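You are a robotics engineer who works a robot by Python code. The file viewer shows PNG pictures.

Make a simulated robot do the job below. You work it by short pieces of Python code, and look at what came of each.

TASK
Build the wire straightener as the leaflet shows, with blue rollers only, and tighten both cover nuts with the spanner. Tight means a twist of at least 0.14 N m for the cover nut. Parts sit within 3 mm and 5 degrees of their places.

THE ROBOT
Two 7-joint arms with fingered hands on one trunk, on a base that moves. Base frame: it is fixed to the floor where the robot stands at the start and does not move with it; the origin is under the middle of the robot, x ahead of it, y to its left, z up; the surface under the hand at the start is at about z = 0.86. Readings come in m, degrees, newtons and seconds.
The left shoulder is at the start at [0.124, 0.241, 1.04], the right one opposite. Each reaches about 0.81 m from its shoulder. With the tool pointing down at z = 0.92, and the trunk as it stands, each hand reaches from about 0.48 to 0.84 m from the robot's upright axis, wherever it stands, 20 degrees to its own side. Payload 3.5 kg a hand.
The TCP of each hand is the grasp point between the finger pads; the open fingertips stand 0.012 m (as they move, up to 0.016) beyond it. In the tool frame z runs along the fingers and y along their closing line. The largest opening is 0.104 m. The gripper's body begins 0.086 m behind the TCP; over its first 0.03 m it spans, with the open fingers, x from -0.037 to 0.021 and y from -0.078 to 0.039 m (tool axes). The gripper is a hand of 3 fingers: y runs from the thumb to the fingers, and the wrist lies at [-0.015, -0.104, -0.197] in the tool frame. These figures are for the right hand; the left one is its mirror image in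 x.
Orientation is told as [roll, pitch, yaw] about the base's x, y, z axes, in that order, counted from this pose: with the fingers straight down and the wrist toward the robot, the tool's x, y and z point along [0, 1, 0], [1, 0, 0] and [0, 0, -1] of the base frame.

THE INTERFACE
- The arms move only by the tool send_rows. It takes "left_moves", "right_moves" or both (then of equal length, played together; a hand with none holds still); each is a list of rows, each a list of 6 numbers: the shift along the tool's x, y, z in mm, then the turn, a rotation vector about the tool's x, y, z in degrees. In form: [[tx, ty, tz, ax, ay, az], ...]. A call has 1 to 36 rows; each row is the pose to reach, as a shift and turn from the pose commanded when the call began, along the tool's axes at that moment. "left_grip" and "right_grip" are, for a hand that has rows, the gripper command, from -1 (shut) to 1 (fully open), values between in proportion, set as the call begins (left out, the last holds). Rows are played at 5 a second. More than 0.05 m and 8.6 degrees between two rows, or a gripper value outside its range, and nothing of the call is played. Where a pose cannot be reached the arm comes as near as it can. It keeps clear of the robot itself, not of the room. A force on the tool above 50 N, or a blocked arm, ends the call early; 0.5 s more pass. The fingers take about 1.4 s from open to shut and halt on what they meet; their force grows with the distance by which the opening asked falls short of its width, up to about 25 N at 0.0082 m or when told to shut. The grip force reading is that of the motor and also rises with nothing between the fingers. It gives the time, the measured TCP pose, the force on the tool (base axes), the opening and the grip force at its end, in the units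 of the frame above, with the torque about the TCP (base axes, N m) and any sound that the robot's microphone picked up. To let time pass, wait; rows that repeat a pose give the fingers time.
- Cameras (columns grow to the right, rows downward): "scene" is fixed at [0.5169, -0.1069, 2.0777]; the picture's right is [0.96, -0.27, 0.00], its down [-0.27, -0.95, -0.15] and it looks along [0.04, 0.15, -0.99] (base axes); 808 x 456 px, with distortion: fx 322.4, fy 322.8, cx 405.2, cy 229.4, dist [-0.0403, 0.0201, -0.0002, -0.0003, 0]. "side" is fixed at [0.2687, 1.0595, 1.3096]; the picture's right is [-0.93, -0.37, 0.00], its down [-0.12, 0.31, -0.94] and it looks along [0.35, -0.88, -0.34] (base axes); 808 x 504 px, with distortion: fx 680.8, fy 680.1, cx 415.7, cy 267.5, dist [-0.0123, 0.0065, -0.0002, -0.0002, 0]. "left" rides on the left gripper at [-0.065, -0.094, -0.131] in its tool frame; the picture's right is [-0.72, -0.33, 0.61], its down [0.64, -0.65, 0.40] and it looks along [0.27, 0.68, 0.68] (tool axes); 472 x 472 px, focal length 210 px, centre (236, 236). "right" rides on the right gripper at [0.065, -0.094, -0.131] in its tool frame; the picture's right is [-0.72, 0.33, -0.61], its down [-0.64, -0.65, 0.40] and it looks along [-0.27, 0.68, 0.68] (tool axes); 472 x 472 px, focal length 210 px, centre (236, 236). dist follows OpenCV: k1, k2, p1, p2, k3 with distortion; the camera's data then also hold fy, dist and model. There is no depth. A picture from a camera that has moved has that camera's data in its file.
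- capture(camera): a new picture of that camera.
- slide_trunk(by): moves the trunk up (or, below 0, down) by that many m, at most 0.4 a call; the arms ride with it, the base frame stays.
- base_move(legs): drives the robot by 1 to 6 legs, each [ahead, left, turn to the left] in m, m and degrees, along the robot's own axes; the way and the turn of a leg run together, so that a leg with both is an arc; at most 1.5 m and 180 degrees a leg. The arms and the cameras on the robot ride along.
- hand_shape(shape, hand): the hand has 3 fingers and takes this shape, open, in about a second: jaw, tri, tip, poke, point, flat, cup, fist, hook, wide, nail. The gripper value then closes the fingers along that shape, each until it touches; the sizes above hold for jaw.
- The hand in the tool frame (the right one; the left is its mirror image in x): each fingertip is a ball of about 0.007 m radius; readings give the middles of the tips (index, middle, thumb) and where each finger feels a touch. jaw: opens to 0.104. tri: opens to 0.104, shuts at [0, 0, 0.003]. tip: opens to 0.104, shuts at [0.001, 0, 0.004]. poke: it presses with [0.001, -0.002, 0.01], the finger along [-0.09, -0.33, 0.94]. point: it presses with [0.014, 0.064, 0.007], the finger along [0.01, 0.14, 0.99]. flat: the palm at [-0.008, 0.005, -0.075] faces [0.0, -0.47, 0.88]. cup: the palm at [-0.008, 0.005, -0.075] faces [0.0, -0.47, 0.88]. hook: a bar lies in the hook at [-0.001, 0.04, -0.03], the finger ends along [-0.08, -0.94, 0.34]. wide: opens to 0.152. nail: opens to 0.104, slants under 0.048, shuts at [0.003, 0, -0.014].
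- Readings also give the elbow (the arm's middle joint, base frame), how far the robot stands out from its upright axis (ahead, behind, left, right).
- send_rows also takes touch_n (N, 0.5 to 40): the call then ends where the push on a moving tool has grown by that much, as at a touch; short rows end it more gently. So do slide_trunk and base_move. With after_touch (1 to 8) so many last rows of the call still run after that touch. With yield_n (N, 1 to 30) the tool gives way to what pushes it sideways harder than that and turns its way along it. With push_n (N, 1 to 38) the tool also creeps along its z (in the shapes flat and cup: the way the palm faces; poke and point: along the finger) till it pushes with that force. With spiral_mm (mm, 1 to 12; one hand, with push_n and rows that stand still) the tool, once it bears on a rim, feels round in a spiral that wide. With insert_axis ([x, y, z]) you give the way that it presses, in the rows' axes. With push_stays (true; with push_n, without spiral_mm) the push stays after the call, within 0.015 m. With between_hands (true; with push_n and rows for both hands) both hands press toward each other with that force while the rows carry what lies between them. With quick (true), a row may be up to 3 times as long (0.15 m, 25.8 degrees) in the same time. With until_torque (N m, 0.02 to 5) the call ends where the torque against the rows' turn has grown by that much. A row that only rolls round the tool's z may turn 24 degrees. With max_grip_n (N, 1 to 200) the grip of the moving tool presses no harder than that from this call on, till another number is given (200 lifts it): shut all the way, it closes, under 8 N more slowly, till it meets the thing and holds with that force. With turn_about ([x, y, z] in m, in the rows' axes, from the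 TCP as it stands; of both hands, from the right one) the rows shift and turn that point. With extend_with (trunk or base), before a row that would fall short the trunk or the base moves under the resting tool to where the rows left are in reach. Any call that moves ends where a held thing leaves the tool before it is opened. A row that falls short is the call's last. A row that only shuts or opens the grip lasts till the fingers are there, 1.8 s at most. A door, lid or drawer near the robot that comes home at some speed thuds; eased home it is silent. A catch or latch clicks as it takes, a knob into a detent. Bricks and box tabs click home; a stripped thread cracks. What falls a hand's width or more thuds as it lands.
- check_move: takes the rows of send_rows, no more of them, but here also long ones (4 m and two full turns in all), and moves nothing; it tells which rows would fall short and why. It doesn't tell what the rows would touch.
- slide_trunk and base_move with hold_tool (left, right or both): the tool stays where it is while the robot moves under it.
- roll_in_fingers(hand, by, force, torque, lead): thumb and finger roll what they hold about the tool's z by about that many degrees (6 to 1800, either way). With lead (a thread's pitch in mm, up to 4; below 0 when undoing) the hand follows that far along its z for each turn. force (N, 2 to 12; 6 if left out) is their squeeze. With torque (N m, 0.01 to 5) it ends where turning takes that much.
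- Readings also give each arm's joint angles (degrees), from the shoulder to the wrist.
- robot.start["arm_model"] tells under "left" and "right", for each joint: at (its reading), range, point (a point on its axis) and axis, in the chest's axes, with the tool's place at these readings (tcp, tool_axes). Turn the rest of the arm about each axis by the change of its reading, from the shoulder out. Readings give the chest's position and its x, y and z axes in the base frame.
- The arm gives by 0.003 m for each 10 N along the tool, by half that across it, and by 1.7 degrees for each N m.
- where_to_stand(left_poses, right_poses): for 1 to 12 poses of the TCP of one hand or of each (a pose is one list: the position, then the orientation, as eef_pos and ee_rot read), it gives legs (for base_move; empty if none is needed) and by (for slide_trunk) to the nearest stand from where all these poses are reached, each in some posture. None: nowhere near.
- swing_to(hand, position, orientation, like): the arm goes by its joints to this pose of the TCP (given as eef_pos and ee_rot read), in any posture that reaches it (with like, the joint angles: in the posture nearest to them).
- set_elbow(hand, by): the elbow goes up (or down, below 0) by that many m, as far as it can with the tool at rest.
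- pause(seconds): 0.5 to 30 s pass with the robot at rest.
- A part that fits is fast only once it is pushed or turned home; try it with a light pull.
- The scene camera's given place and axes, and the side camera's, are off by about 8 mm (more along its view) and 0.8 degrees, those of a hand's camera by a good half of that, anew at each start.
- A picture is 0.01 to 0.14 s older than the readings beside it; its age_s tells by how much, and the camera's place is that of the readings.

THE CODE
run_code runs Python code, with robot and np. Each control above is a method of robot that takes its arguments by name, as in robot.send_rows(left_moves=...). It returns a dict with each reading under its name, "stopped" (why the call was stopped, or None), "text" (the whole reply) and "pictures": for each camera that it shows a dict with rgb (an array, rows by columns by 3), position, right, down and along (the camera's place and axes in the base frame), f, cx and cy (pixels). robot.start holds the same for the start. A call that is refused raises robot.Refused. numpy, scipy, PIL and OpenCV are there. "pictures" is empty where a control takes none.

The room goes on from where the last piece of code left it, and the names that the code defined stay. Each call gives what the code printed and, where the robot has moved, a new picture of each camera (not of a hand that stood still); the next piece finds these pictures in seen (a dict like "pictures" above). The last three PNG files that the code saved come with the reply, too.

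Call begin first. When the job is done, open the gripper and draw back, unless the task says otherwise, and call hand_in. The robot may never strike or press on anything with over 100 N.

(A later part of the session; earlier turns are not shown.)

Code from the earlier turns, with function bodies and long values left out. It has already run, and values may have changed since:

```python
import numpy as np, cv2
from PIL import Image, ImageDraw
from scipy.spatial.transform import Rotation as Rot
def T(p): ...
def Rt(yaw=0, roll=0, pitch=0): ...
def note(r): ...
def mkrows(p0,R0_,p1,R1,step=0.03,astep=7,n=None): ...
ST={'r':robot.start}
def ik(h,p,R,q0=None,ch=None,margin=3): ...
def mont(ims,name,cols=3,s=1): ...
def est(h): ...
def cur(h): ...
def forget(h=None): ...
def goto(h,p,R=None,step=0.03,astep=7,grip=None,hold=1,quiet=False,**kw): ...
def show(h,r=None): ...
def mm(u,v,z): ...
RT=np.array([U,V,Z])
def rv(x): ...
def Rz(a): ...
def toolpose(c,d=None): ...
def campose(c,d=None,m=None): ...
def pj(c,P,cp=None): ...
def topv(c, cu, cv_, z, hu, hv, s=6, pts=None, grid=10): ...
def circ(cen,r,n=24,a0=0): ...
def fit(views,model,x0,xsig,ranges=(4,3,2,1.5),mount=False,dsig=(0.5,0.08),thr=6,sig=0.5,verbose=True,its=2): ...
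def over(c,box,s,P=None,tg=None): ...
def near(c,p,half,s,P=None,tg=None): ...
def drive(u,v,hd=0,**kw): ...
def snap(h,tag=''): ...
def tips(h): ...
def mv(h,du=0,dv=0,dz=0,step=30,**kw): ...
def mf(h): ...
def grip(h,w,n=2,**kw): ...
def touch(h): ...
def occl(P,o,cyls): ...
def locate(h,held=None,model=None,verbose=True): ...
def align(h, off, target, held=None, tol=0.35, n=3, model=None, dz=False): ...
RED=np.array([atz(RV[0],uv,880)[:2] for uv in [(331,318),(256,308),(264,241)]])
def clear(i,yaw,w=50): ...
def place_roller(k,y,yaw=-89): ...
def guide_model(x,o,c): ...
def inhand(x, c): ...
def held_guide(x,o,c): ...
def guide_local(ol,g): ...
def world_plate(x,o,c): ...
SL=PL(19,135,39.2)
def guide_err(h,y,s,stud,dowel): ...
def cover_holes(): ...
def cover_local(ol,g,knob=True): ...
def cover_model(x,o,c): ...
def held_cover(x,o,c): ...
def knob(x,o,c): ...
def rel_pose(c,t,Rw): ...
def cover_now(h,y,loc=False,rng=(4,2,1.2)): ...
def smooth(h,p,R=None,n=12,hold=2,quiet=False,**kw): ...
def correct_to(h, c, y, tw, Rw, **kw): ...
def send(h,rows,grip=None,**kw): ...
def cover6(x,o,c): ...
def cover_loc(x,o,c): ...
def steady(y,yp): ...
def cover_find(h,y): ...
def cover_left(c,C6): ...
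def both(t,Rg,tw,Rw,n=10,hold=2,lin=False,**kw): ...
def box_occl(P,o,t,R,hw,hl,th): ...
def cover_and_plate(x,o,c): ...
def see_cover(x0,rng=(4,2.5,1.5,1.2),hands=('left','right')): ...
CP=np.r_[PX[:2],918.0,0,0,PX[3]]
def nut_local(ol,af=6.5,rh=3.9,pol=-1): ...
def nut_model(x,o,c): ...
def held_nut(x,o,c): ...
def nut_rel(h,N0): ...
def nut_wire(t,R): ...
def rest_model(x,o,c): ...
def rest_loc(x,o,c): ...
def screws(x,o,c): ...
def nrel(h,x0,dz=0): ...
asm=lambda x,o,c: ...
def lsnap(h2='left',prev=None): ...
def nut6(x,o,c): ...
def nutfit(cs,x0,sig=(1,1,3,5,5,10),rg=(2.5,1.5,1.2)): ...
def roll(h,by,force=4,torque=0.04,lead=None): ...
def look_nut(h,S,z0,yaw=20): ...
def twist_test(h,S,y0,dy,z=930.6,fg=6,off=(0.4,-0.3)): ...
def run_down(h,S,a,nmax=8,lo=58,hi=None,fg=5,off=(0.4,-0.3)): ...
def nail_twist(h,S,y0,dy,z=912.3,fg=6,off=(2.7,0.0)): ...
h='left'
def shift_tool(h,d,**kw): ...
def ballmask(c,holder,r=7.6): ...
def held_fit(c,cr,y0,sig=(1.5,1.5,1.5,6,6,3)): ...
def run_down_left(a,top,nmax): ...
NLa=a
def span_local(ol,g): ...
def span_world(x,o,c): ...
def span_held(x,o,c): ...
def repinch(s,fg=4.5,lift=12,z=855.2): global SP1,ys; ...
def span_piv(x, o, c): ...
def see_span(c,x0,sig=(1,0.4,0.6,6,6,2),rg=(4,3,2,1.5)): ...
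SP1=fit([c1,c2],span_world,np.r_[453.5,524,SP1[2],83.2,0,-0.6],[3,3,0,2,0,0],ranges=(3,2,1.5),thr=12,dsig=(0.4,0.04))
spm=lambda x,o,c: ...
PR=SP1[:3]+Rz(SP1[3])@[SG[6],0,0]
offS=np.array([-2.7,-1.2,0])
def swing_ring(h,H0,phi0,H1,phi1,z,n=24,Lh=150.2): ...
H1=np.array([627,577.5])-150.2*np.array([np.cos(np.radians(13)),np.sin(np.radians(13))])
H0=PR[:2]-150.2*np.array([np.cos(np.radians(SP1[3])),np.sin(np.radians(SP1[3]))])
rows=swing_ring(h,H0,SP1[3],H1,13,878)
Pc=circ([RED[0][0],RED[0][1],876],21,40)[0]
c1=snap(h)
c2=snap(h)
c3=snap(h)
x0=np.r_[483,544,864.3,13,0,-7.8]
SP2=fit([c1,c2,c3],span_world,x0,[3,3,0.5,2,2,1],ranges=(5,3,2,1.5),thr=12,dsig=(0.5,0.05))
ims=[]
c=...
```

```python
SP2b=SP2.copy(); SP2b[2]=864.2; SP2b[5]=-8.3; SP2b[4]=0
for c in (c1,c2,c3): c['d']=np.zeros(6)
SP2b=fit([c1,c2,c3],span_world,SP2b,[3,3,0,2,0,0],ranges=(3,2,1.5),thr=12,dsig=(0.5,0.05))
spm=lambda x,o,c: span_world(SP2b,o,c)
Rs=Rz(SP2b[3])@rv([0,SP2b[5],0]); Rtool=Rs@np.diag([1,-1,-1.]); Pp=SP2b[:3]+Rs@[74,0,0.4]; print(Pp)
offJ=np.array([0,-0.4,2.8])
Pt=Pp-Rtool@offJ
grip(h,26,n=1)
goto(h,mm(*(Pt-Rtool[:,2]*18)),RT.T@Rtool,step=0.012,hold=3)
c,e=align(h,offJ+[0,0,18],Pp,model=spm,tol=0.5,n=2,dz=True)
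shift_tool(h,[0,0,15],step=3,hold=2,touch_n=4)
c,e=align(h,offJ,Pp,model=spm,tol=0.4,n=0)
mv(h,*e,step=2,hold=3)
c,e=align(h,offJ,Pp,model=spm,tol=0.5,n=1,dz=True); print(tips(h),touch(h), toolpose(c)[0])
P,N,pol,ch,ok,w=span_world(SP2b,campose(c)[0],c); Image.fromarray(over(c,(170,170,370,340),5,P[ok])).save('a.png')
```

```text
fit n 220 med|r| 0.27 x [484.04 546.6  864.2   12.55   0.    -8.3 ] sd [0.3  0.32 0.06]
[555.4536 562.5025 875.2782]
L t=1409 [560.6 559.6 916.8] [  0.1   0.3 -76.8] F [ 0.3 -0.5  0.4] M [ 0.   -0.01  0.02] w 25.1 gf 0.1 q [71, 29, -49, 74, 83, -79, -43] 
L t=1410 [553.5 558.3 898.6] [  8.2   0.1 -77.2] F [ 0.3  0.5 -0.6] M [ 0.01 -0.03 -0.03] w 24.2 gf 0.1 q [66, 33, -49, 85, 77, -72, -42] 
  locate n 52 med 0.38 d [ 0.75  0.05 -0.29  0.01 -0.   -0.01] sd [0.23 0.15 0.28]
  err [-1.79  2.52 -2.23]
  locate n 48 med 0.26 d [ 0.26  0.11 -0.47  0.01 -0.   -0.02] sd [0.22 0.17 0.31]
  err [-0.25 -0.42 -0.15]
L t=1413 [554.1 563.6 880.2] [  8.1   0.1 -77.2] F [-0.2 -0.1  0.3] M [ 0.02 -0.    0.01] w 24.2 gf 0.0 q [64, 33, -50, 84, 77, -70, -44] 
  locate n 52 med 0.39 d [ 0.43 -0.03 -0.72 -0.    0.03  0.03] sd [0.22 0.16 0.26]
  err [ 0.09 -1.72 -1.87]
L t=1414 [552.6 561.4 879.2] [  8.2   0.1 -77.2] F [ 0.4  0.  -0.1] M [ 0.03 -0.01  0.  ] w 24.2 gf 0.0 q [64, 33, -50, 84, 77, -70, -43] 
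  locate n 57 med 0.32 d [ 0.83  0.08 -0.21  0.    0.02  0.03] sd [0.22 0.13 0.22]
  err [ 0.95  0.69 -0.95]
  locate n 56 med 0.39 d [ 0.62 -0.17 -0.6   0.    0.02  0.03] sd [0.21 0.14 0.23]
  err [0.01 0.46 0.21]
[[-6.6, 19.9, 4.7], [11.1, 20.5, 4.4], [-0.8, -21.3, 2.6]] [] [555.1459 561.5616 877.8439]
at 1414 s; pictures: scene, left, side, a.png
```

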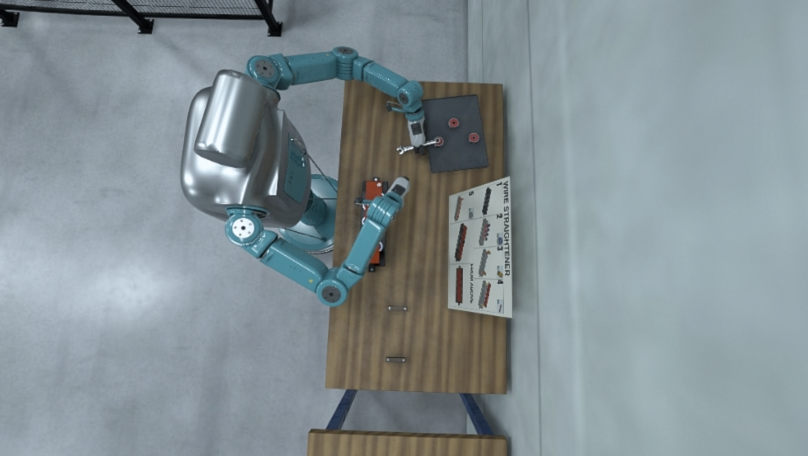

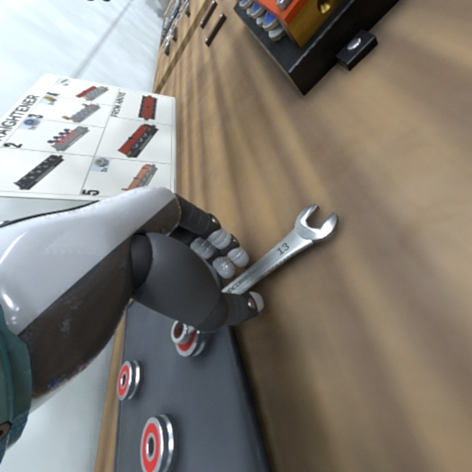

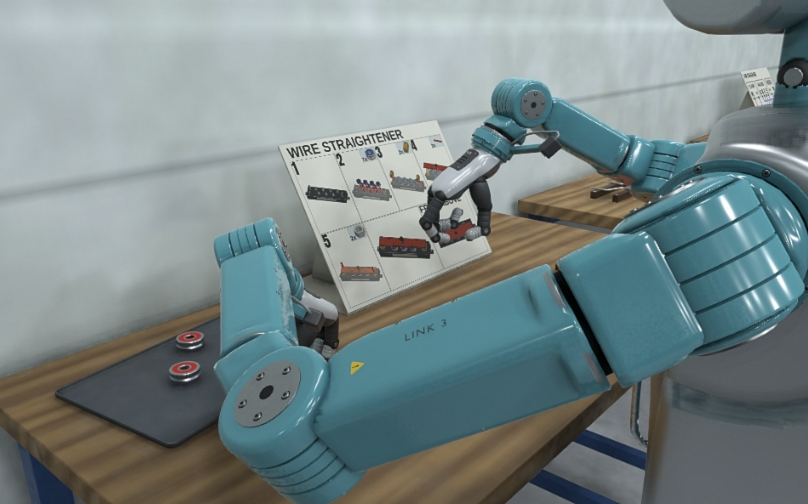

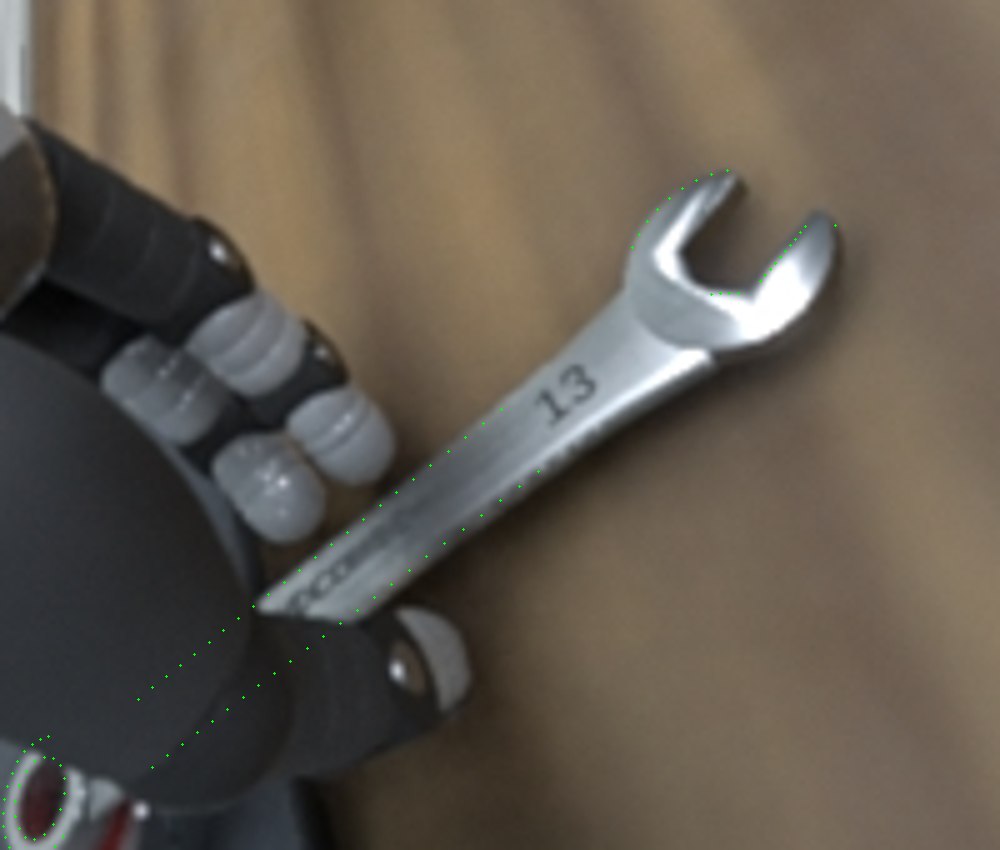

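```python
mv(h,0,0,0.6,hold=2,quiet=True)
c0=locate(h,None,spm); ys=rel_pose(c0,SP2b[:3],Rs); print(ys,toolpose(c0)[0])
grip(h,0,n=4,max_grip_n=7); print(tips(h),touch(h),mf(h))
c1=snap(h)
mv(h,0,0,5,step=2,hold=4); print(tips(h),touch(h),mf(h))
c2=snap(h)
note(robot.pause(seconds=4)); print(tips(h),touch(h),mf(h))
c3=snap(h)
ims=[]
for c in (c0,c1,c2,c3):
    P,N,pol,ch,ok,w=span_held(ys,campose(c)[0],c); ims.append(over(c,(170,190,360,340),4,P[ok]))
mont(ims,'a.png',2)
```

```text
locate n 52 med 0.32 d [ 0.85  0.16 -0.46  0.    0.02  0.04] sd [0.21 0.14 0.23]
[-75.1323  -1.5519   3.8377  -0.2016  -0.0221 -89.7109] [556.3553 561.4921 878.6936]
L t=1417 [555.  561.6 879.1] [  8.2   0.1 -77.2] F [-0.2 -0.2 -0.2] M [ 0.01 -0.02  0.  ] w 8.0 gf 7.2 q [64, 33, -50, 83, 77, -70, -44] 
[[-7.0, 11.3, 4.0], [11.6, 12.4, 4.0], [0.1, -12.6, 3.2]] ['left_touch: [[-0.0061, 0.0074, 0.0037], [0.0122, 0.0072, 0.0038], [0.0, -0.0074, 0.0035]]'] [0.11 0.01 0.06]
L t=1418 [554.9 562.6 883.6] [  8.2   0.1 -77.2] F [ 0.1  0.6 -1.1] M [0.01 0.03 0.02] w 8.0 gf 7.2 q [64, 33, -49, 83, 77, -70, -44] 
[[-7.0, 11.3, 4.0], [11.6, 12.4, 4.0], [0.1, -12.6, 3.2]] ['left_touch: [[-0.0073, 0.0073, 0.0037], [0.0115, 0.0071, 0.0043], [0.0005, -0.0069, 0.0027]]'] [-0.04  0.16 -0.99]
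[[-7.0, 11.3, 4.0], [9.9, 12.1, 3.1], [-0.1, -12.6, 2.6]] ['left_touch: [[-0.007, 0.0066, 0.0034], [0.0107, 0.0057, 0.0034], [0.0004, -0.0074, 0.0028]]'] [-0.04 -0.07 -0.79]
at 1422 s; pictures: scene, left, side, a.png
```

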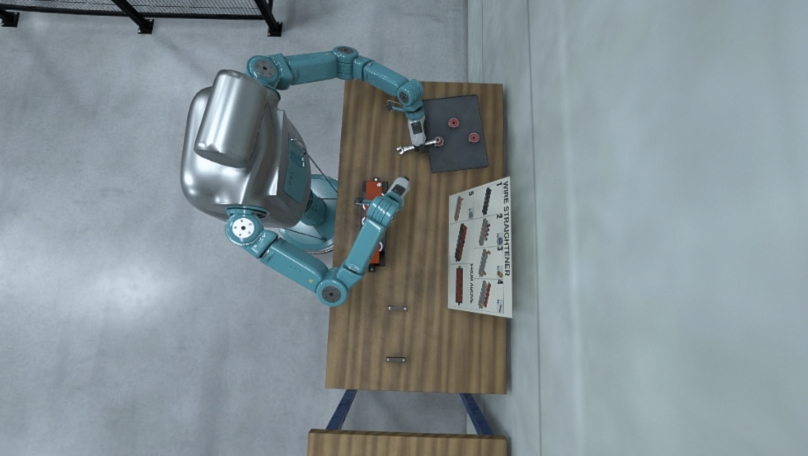

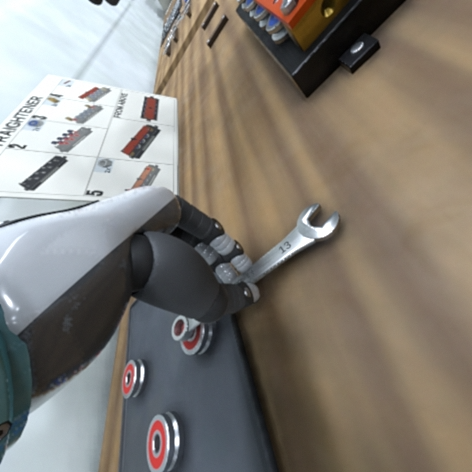

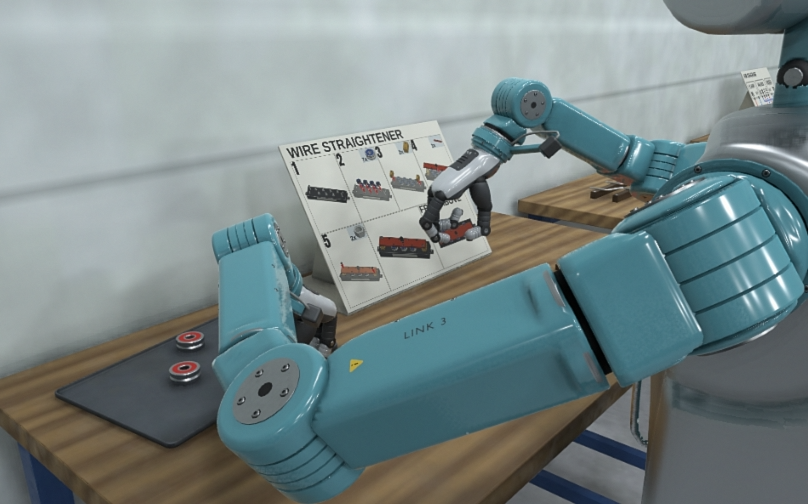

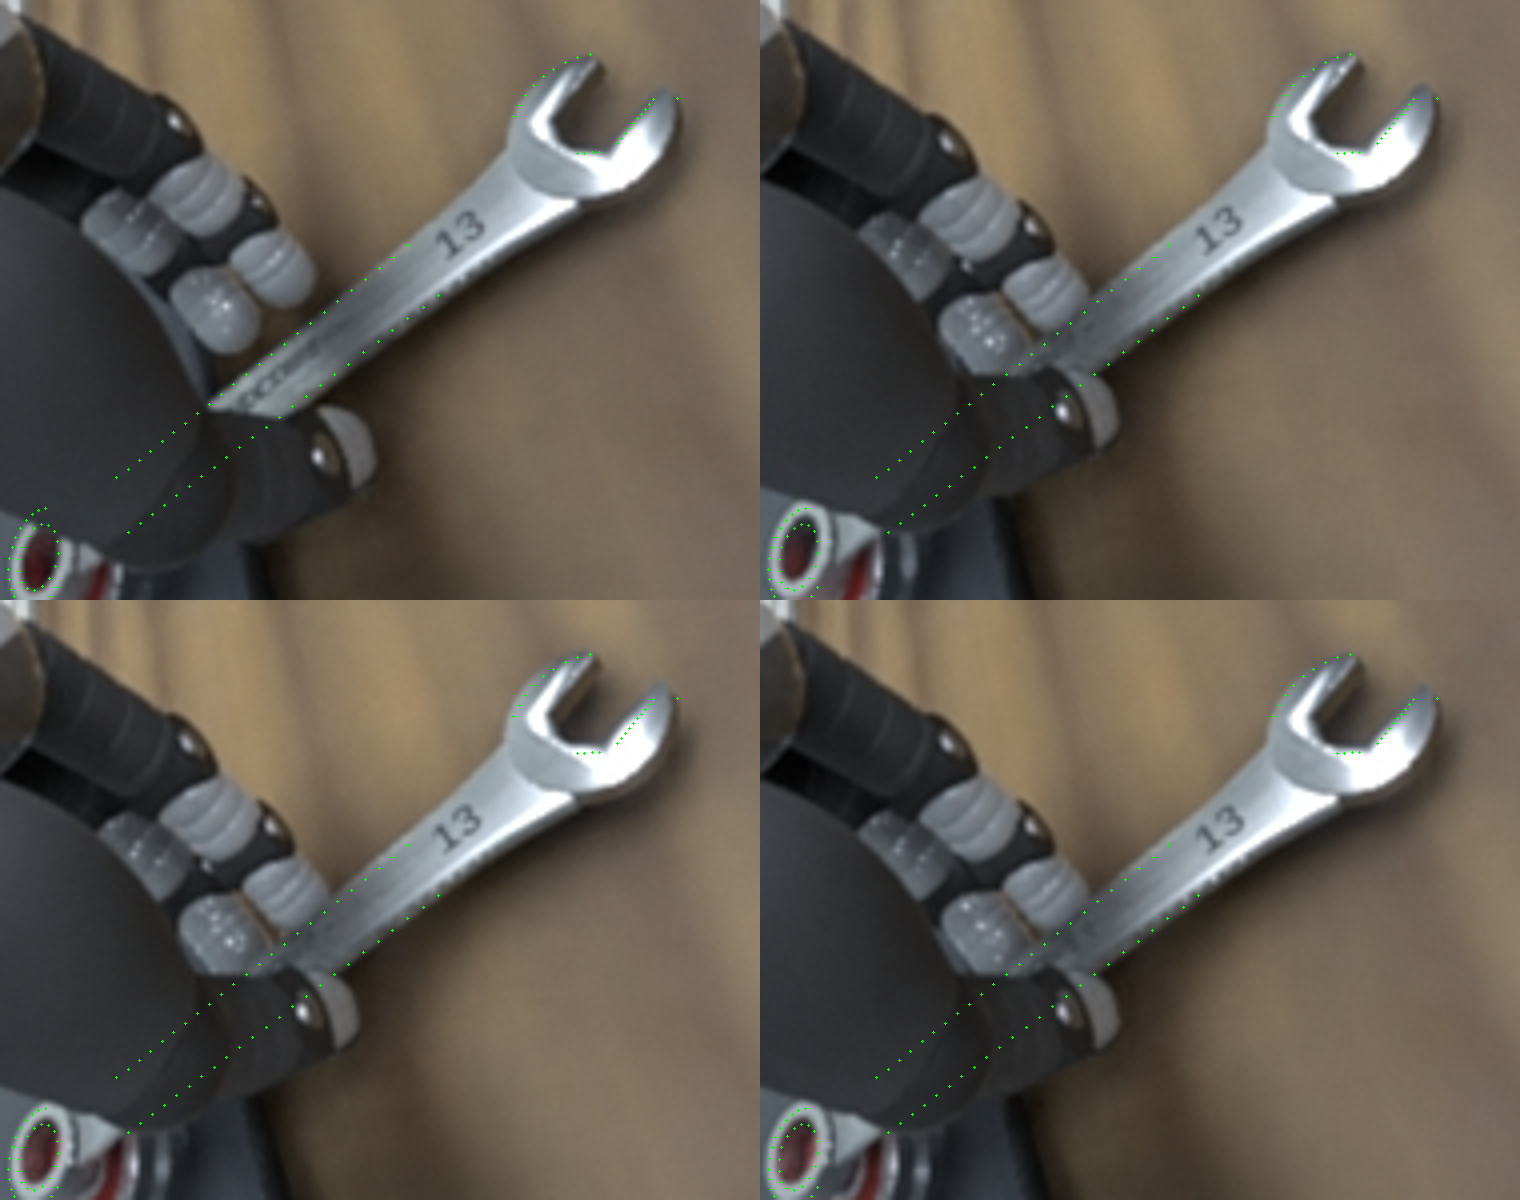

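```python
grip(h,0,n=3,max_grip_n=11); print(tips(h),touch(h),mf(h))
c4=snap(h)
note(robot.pause(seconds=12)); print(tips(h),touch(h),mf(h),ST['r']['left_width'])
c5=snap(h)
def span_piv(x,o,c):
    # x: s at the tool's x=0, y, z of the grip, roll, pitch, yaw in the tool
    Rr=rv([0,0,x[5]])@rv([0,x[4],0])@rv([x[3],0,0])
    yy=np.r_[np.array([0.,x[1],x[2]])-Rr@[x[0],0,0],Rot.from_matrix(Rr@rv([0,0,-90])).as_rotvec(degrees=True)]
    span_piv.y=yy; return span_held(yy,o,c)
xp=np.array([75,-0.3,3.6,0,0,0.]); ims=[]
for c in (c3,c4,c5):
    c['d']=np.zeros(6); x_,im=see_span(c,xp,sig=(1,0.3,0.3,4,3,2),rg=(3,2,1.5)); ims.append(im)
mont(ims,'a.png',3)
```

```text
L t=1423 [554.8 562.5 883.6] [  8.2   0.1 -77.2] F [-0.8  0.4 -0.1] M [-0.01  0.03 -0.04] w 8.0 gf 10.7 q [64, 33, -49, 83, 77, -70, -44] 
[[-6.2, 10.8, 3.5], [10.8, 11.3, 3.9], [-1.0, -12.3, 3.8]] ['left_touch: [[-0.0061, 0.0071, 0.0038], [0.0115, 0.0057, 0.0031], [-0.0003, -0.0072, 0.002]]'] [ 0.03  0.38 -0.82]
[[-6.2, 10.8, 3.5], [11.1, 12.5, 3.8], [0.0, -11.7, 4.0]] ['left_touch: [[-0.0059, 0.007, 0.0039], [0.0109, 0.006, 0.0045], [-0.0006, -0.0067, 0.0033]]'] [ 0.04  0.02 -0.74] 0.008
  piv [75.6 -0.1  3.4 -1.9  0.7  0.5] n 49 med 0.23 jaw [482.5 546.7 868.2]
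  piv [75.6  0.   3.3 -1.7  1.8 -0.3] n 49 med 0.23 jaw [482.9 545.7 866.9]
  piv [75.5  0.   3.3 -2.1  1.5  0.4] n 50 med 0.21 jaw [482.8 546.5 867.3]
at 1435 s; pictures: scene, side, a.png
```

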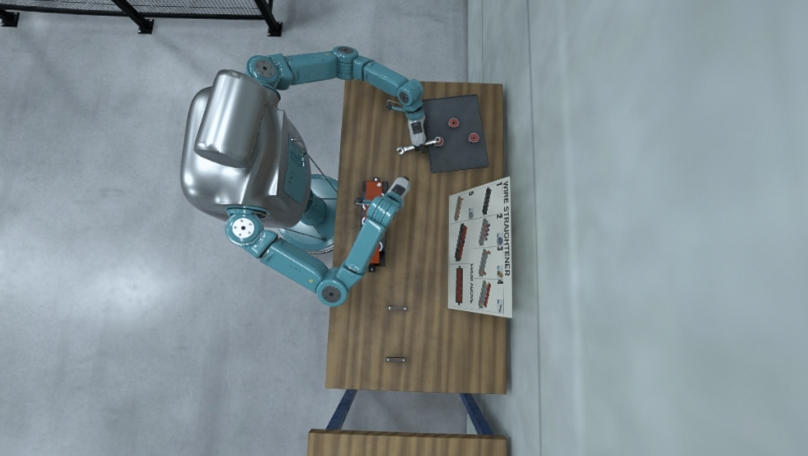

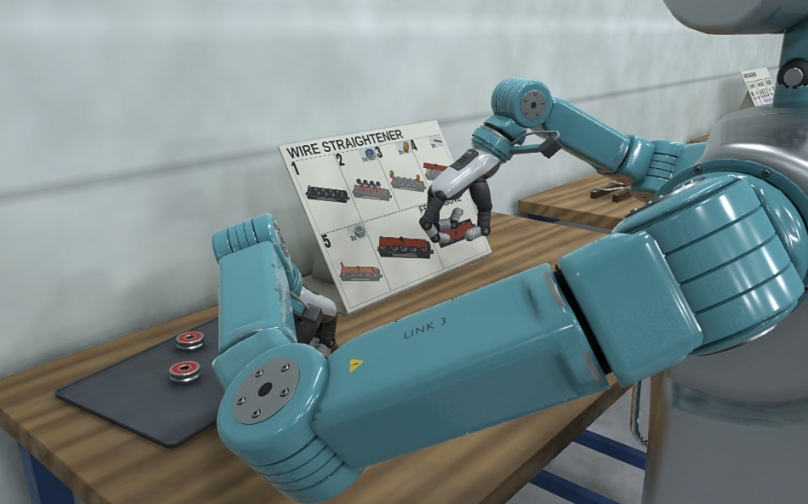

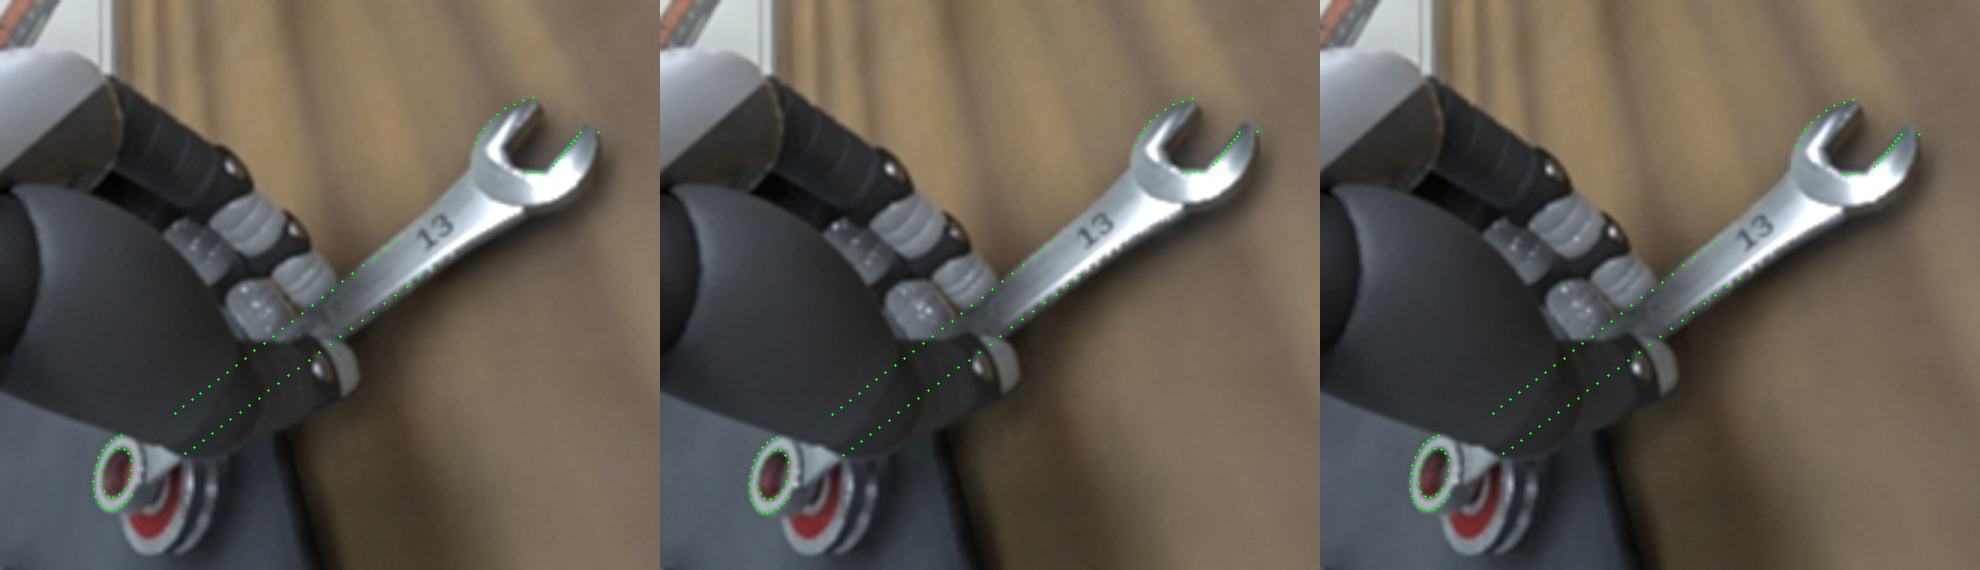

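```python
xp=x_.copy()
mv(h,0,0,25,step=8,hold=0,quiet=True)
smooth(h,mm(505,585,975),Rt(-45),n=14); print(touch(h))
c=snap(h)
drive(-0.09,0.28,0); forget(); show(h); show('right'); print(touch(h))
c=snap(h); xp,im=see_span(c,xp,sig=(1,0.3,0.3,4,3,2),rg=(2,1.5))
for hh,P_,yw in (('left',(407,464,925),3),('left',(406,481,925),3),('left',(455,450,925),-35),('left',(417,178,925),-39),('left',(440,145,925),-70),('right',(492,290,900),90),('right',(440,10,900),90)):
    q,e=ik(hh,mm(*P_),Rt(yw)); print('  ',P_,yw,np.round(q).astype(int),round(e,1))
Image.fromarray(topv(c1,633,579,880,35,35,s=8)).save('a.png')
```

```text
L t=1440 [506.2 582.1 977.5] [  0.2   0.5 -45.1] F [ 0.3  0.1 -0.9] M [-0.01  0.01 -0.01] w 8.7 gf 10.8 q [67, 42, -44, 108, 68, -80, 6] 
['left_touch: [[-0.0057, 0.007, 0.0041], [0.0099, 0.0055, 0.0033], [-0.0009, -0.0074, 0.0029]]']
base [-0.095  0.282 -0.6  ] chest [-0.036  0.281  1.167]  
L t=1442 [435.7 444.6 977.2] [  0.1   0.5 -45.1] F [-0.5  0.4 -0.7] M [0.01 0.   0.01] w 8.1 gf 10.9 q [67, 42, -44, 108, 68, -80, 6] 
R t=1442 [ 415.4  189.6 1010.2] [ 0.2  0.2 60. ] F [0.6 0.4 0.2] M [ 0.01 -0.02 -0.02] w 24.4 gf 0.2 q [78, 34, -54, 104, 77, -79, 1] 
['left_touch: [[-0.0059, 0.0069, 0.0049], [0.0102, 0.0058, 0.0038], [-0.0002, -0.0065, 0.0029]]']
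  piv [74.1 -0.3  3.5 -7.4 -0.1  0.3] n 34 med 0.65 jaw [383.3 392.9 973.3]
   (407, 464, 925) 3 [ 60  43 -53 124  36 -97  63] 0.0
   (406, 481, 925) 3 [ 59  46 -51 125  37 -95  61] 0.0
   (455, 450, 925) -35 [ 61  42 -46 106  57 -75  14] 0.0
   (417, 178, 925) -39 [ 77   5 -72  91  44 -77  40] 0.0
   (440, 145, 925) -70 [ 81  -1 -70  68  69 -64  -7] 0.0
   (492, 290, 900) 90 [ 81   6 -63  51  90 -74 -54] 0.0
   (440, 10, 900) 90 [ 67  45 -47  75  98 -88 -69] 0.0
at 1441 s; pictures: scene, right, left, side, a.png
```

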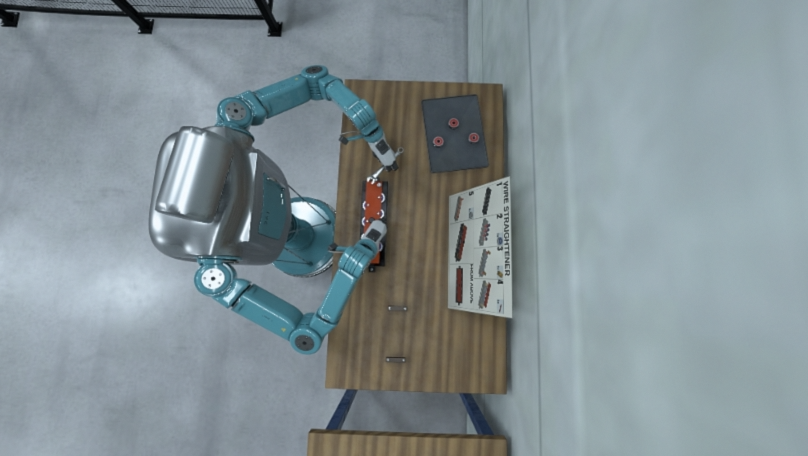

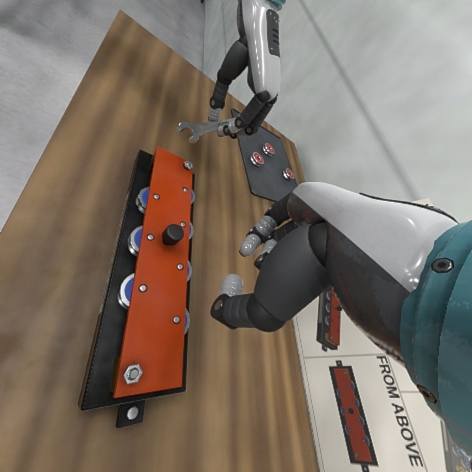

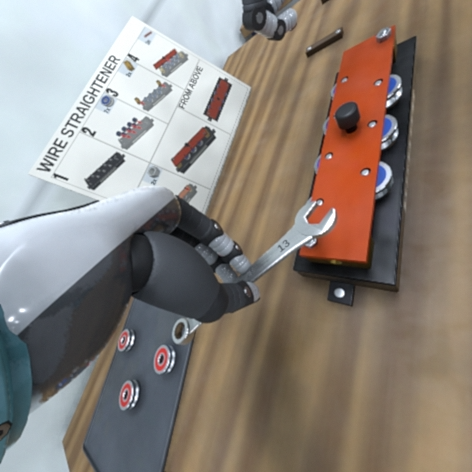

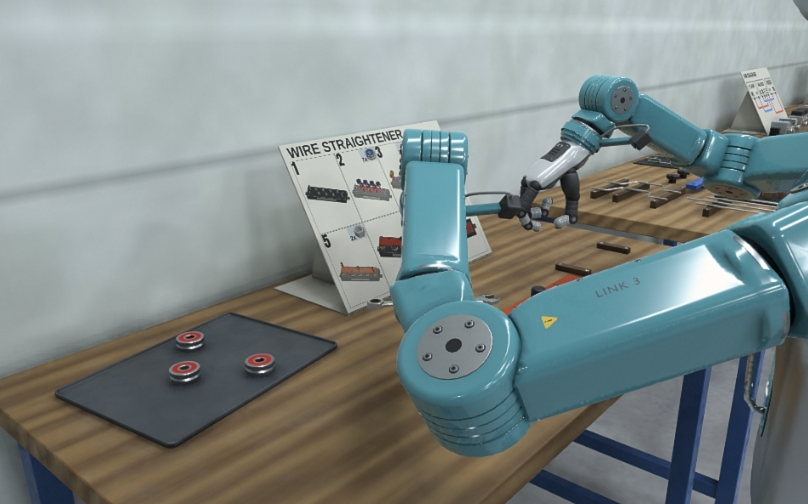

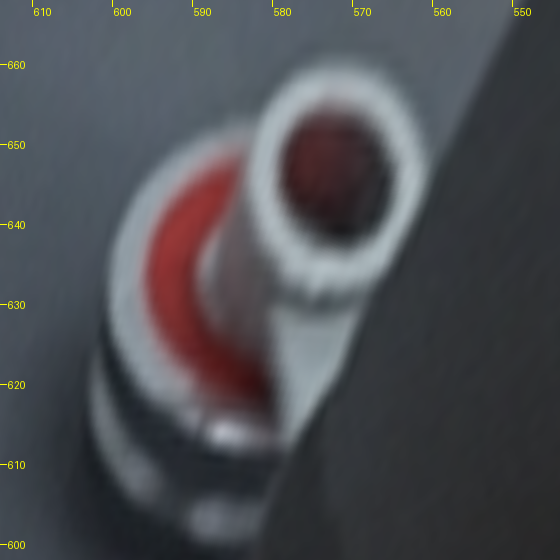

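```python
xp=np.array([75.5,0,3.3,-2,1.3,0.4])
goto('right',mm(495,280,1000),Rt(90),step=0.03,hold=0,quiet=True)
goto('right',mm(492,290,900),Rt(90),step=0.015,hold=2,touch_n=8)
def sp_in_tool(xp):
    Rr=rv([0,0,xp[5]])@rv([0,xp[4],0])@rv([xp[3],0,0])
    return np.array([0,xp[1],xp[2]])-Rr@[xp[0],0,0], Rr@np.diag([1,-1,-1.])
def tool_for(xp,J,phi,pitch=0):
    t,Rst=sp_in_tool(xp); Rw=Rz(phi)@rv([0,pitch,0]); Rtl=Rw@Rst.T
    return mm(*(np.array(J,float)-Rtl@t)),RT.T@Rtl
def uvec(a): return np.array([np.cos(np.radians(a)),np.sin(np.radians(a)),0])
phi=NLa+75; print(phi)
J=np.r_[SL[:2],0]-24*uvec(phi+195)+[0,0,950]
smooth(h,*tool_for(xp,J,phi),n=14)
J[2]=934; smooth(h,*tool_for(xp,J,phi),n=6,touch_n=5)
c=locate(h,None,asm); cr=lsnap('right')
t,Rst=sp_in_tool(xp); p,R=toolpose(c); Pj=p+R@t; print(Pj)
P,N,pol,ch,ok,w=span_piv(xp,campose(c)[0],c)
mont([near(c,(Pj+SL)/2,45,8,P),near(cr,(Pj+SL)/2,45,8,P)],'a.png',2)
```

```text
R t=1447 [492.8 290.8 899.2] [-0.   0.1 90. ] F [ 0.4  0.  -0.4] M [-0.02  0.02  0.02] w 24.4 gf 0.1 q [78, 4, -57, 50, 84, -76, -54] 
93.06071853743806
L t=1451 [400.3 485.8 952.5] [-1.2  2.1  3.3] F [-0.1  1.3 -0.4] M [ 0.01  0.01 -0.02] w 7.6 gf 11.1 q [60, 45, -45, 125, 42, -99, 59] 
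L t=1452 [399.8 486.9 937.4] [-1.3  2.   3.7] F [-0.7 -0.2 -0.8] M [-0.    0.04  0.02] w 7.6 gf 10.9 q [58, 45, -46, 125, 40, -97, 60] 
  locate n 43 med 0.28 d [ 0.1   0.17 -0.31  0.01 -0.   -0.  ] sd [0.3  0.22 0.43]
[404.5944 411.7704 933.8837]
at 1453 s; pictures: scene, right, left, side, a.png
```

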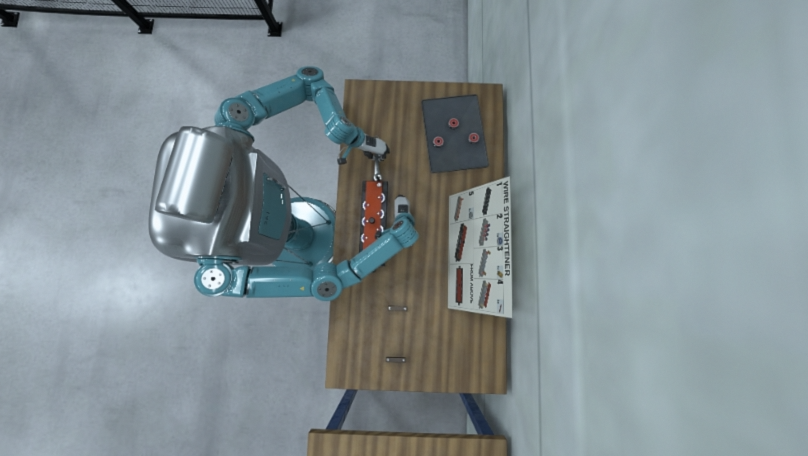

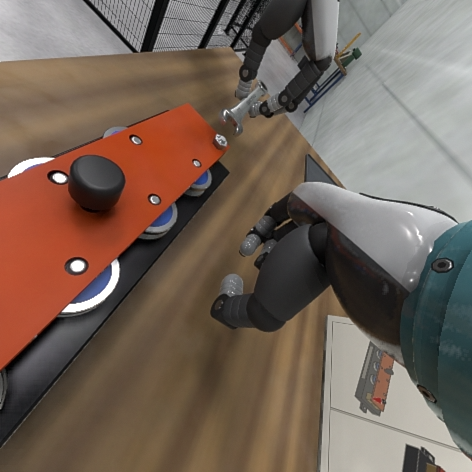

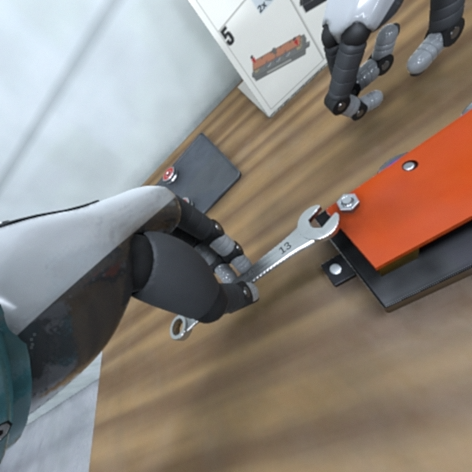

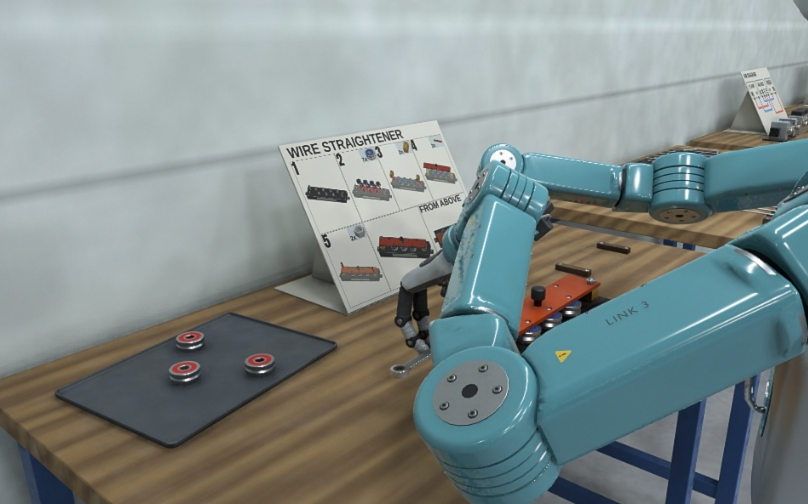

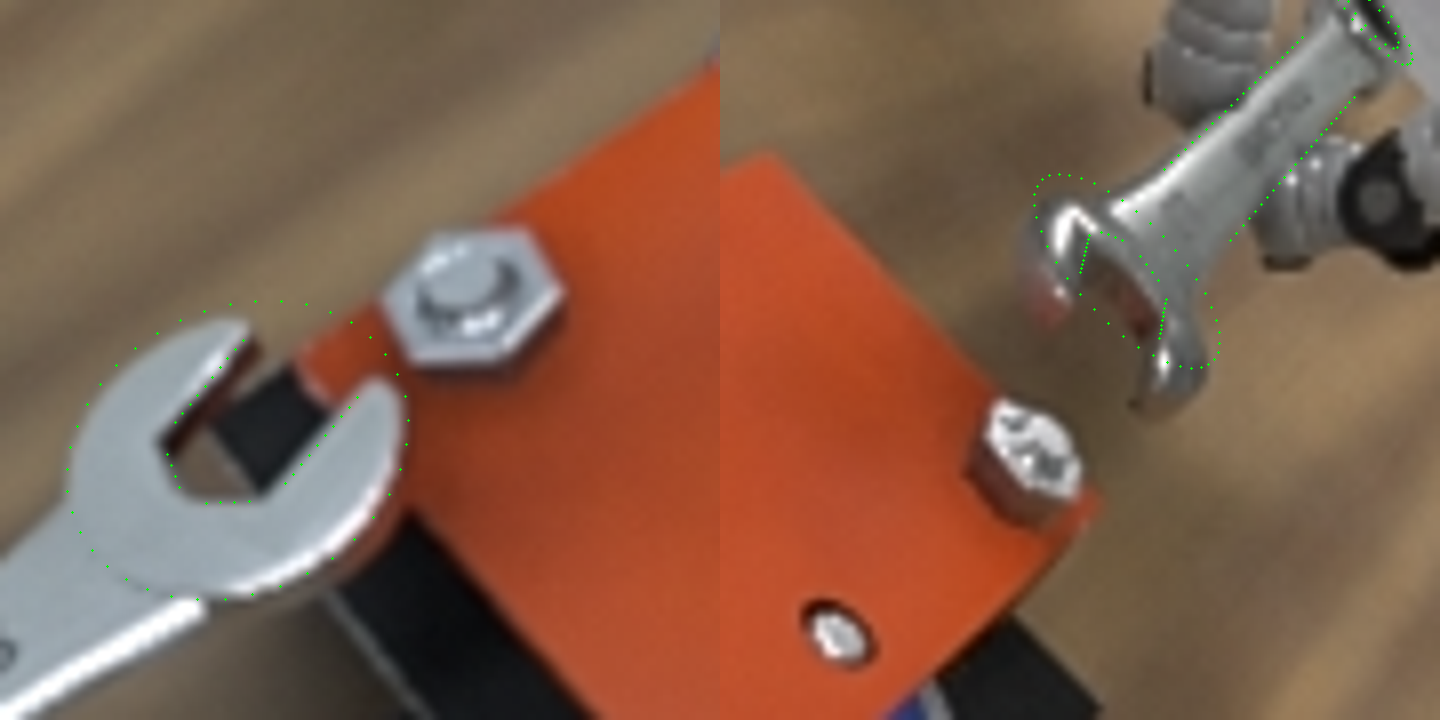

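```python
def span2(c,cr,x0,sig=(1,0.3,0.3,4,3,2),rg=(3,2,1.5)):
    vs=[]
    for k in (c,cr):
        d=dict(k); d['pri']=toolpose(k); d['d']=np.zeros(6); vs.append(d)
    def model(x,o,cc):
        P,N,pol,ch,ok,w=span_piv(x,o,vs[0])
        if cc['h']=='right': ok=ok&(np.linalg.norm(P-P[60],axis=1)<90)
        return P,N,pol,ch,ok,w
    x=fit(vs,model,x0,list(sig),ranges=rg,thr=8,dsig=(0.2,0.02),sig=0.4)
    P=span_piv(x,campose(c)[0],c)[0]; t,Rst=sp_in_tool(x); p,R=toolpose(c); Pj=p+R@t; Rw=R@Rst
    print('  jaw',np.round(Pj,2),'ypr',np.round(Rot.from_matrix(Rw).as_euler('ZYX',degrees=True),1))
    return x,[near(v,Pj,36,10,P) for v in vs]
def nut_angle(c,S,a0,z=924.2):
    d=dict(c); d['mask']=np.zeros((472,472),bool); d['pri']=toolpose(c); d['d']=np.zeros(6)
    def m(x,o,cc):
        P,N,pol,ch,ok,w=nut6(x,o,cc); ok=ok.copy(); ok[24:]=False; return P,N,pol,ch,ok,w
    return fit([d],m,np.r_[S[:2],z,0,0,a0],[1,1,0,0,0,10],ranges=(2,1.5,1.2),thr=8,dsig=(0.01,0.001),sig=0.3)
xp2,ims=span2(c,cr,xp+[0,0,0,0,1.3,0.8])
xn=nut_angle(c,SL,NLa)
mont(ims+[near(c,xn[:3],18,20,nut_wire(xn[:3],Rz(xn[5])))],'a.png',3)
```

```text
fit n 88 med|r| 0.33 x [75.2   0.53  3.66  2.26  1.83  0.42] sd [0.24 0.15 0.21 0.64 0.2  0.15]
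  jaw [405.05 412.09 932.81] ypr [93.3 -0.5  4.3]
fit n 24 med|r| 0.37 x [410.89 388.28 924.2    0.     0.    16.45] sd [0.09 0.09 2.36]
at 1453 s; pictures: none, as the robot has not moved
```

```python
import time
mont(ims+[near(c,xn[:3],18,20,nut_wire(xn[:3],Rz(xn[5])))],'c.png',3)
Image.fromarray(topv(c,408,398,924.2,25,30,s=14,grid=5)).save('b.png')
```

```text
at 1453 s; pictures: b.png
```

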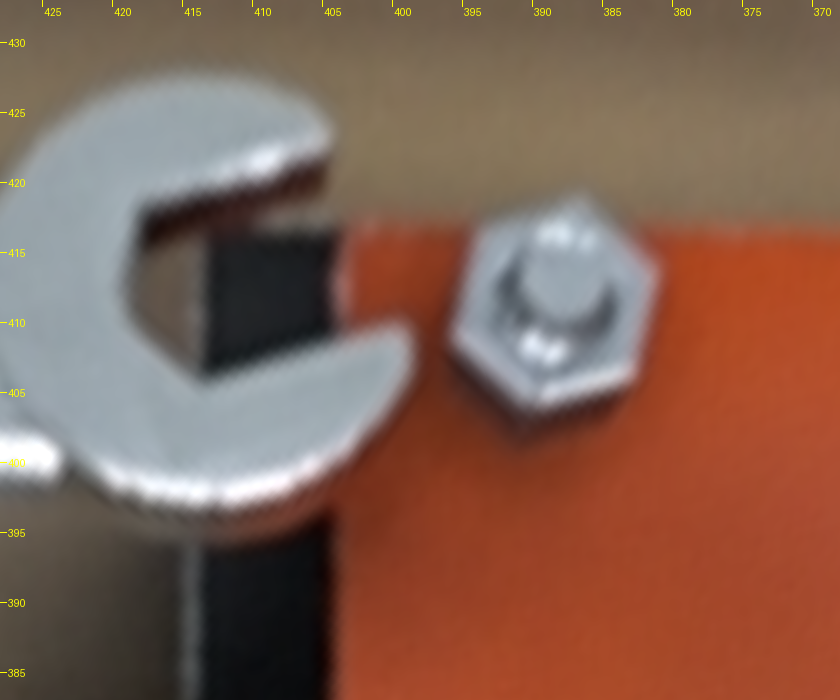

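```python
xp=np.array([75.2,0.5,3.65,1.5,1.85,0.42]); JO=np.array([0,-0.8,0])   # jaw centre in the spanner's own axes
NLa=16.7; phi=NLa+75
def jaw_now(c,xp):
    t,Rst=sp_in_tool(xp); p,R=toolpose(c); Rw=R@Rst; return p+R@t+Rw@JO,Rot.from_matrix(Rw).as_euler('ZYX',degrees=True)
def place_jaw(J,phi,n=5,**kw):
    return smooth(h,*tool_for(xp,np.array(J)-Rz(phi)@JO,phi),n=n,**kw)
def asm_j(x,o,c):
    P,N,pol,ch,ok,w=cover_and_plate(CP,o,c)
    if c['h']=='left':
        t,Rst=sp_in_tool(xp); p,R=toolpose(c); cy=[]
        for s in range(0,150,8):
            q=p+R@(t+Rst@[s,0,0]); cy.append((q[0],q[1],18 if s<16 else 12,q[2]-4,q[2]+4))
        ok=ok&~occl(P,o,cy)
    return P,N,pol,ch,ok,w
NP=np.r_[410.95,388.15,0]
J=NP-18*uvec(phi+195)+[0,0,926]
place_jaw(J,phi)
c=locate(h,None,asm_j); Jn,ypr=jaw_now(c,xp); print(Jn-J,ypr)
e=J-Jn; mv(h,e[0],e[1],e[2]-2.5,step=2,hold=4,quiet=True); f0=mf(h); print(f0)
for i in range(7):
    mv(h,0,0,-0.7,step=2,hold=4,quiet=True); f=mf(h); c=locate(h,None,asm_j,False); Jn,ypr=jaw_now(c,xp); print(i,np.round(Jn,2),f,np.round(T(np.array(ST['r']['left_wrist_torque'])),2))
    if f[2]>f0[2]+0.45: break
cr=lsnap('right'); x_,ims=span2(c,cr,xp); mont(ims,'a.png',2)
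```

```text
L t=1454 [403.  480.6 930.1] [-1.7 -1.3  2.4] F [ 0.1  0.1 -0.5] M [ 0.    0.   -0.01] w 7.5 gf 10.6 q [55, 46, -47, 127, 36, -94, 60] 
  locate n 28 med 0.22 d [ 0.06  0.49 -0.18  0.    0.    0.  ] sd [0.34 0.24 0.44]
[1.4719 0.3648 0.1566] [91.9544 -0.1799  0.146 ]
[ 0.1   0.13 -0.72]
0 [404.98 405.46 922.53] [-0.15 -0.03 -0.78] [0.03 0.02 0.01]
1 [405.25 405.18 920.89] [-0.17  0.14 -0.7 ] [ 0.05 -0.02 -0.02]
2 [405.17 405.32 920.79] [-0.01 -0.07 -0.42] [0.   0.02 0.01]
3 [405.23 405.46 920.38] [-0.17  0.27 -0.33] [-0.03  0.01 -0.01]
4 [405.29 405.43 919.02] [-0.19 -0.43 -0.6 ] [0.02 0.01 0.02]
5 [405.32 405.41 919.06] [ 0.12  0.09 -0.61] [ 0.    0.   -0.01]
6 [405.09 405.61 918.71] [-0.44  0.16 -0.74] [-0.03  0.   -0.01]
fit n 90 med|r| 0.29 x [75.38  0.25  3.83  1.78 -0.32  0.53] sd [0.24 0.15 0.21 0.61 0.2  0.15]
  jaw [403.84 405.43 921.37] ypr [91.8  2.   0.4]
at 1463 s; pictures: scene, left, side, a.png
```

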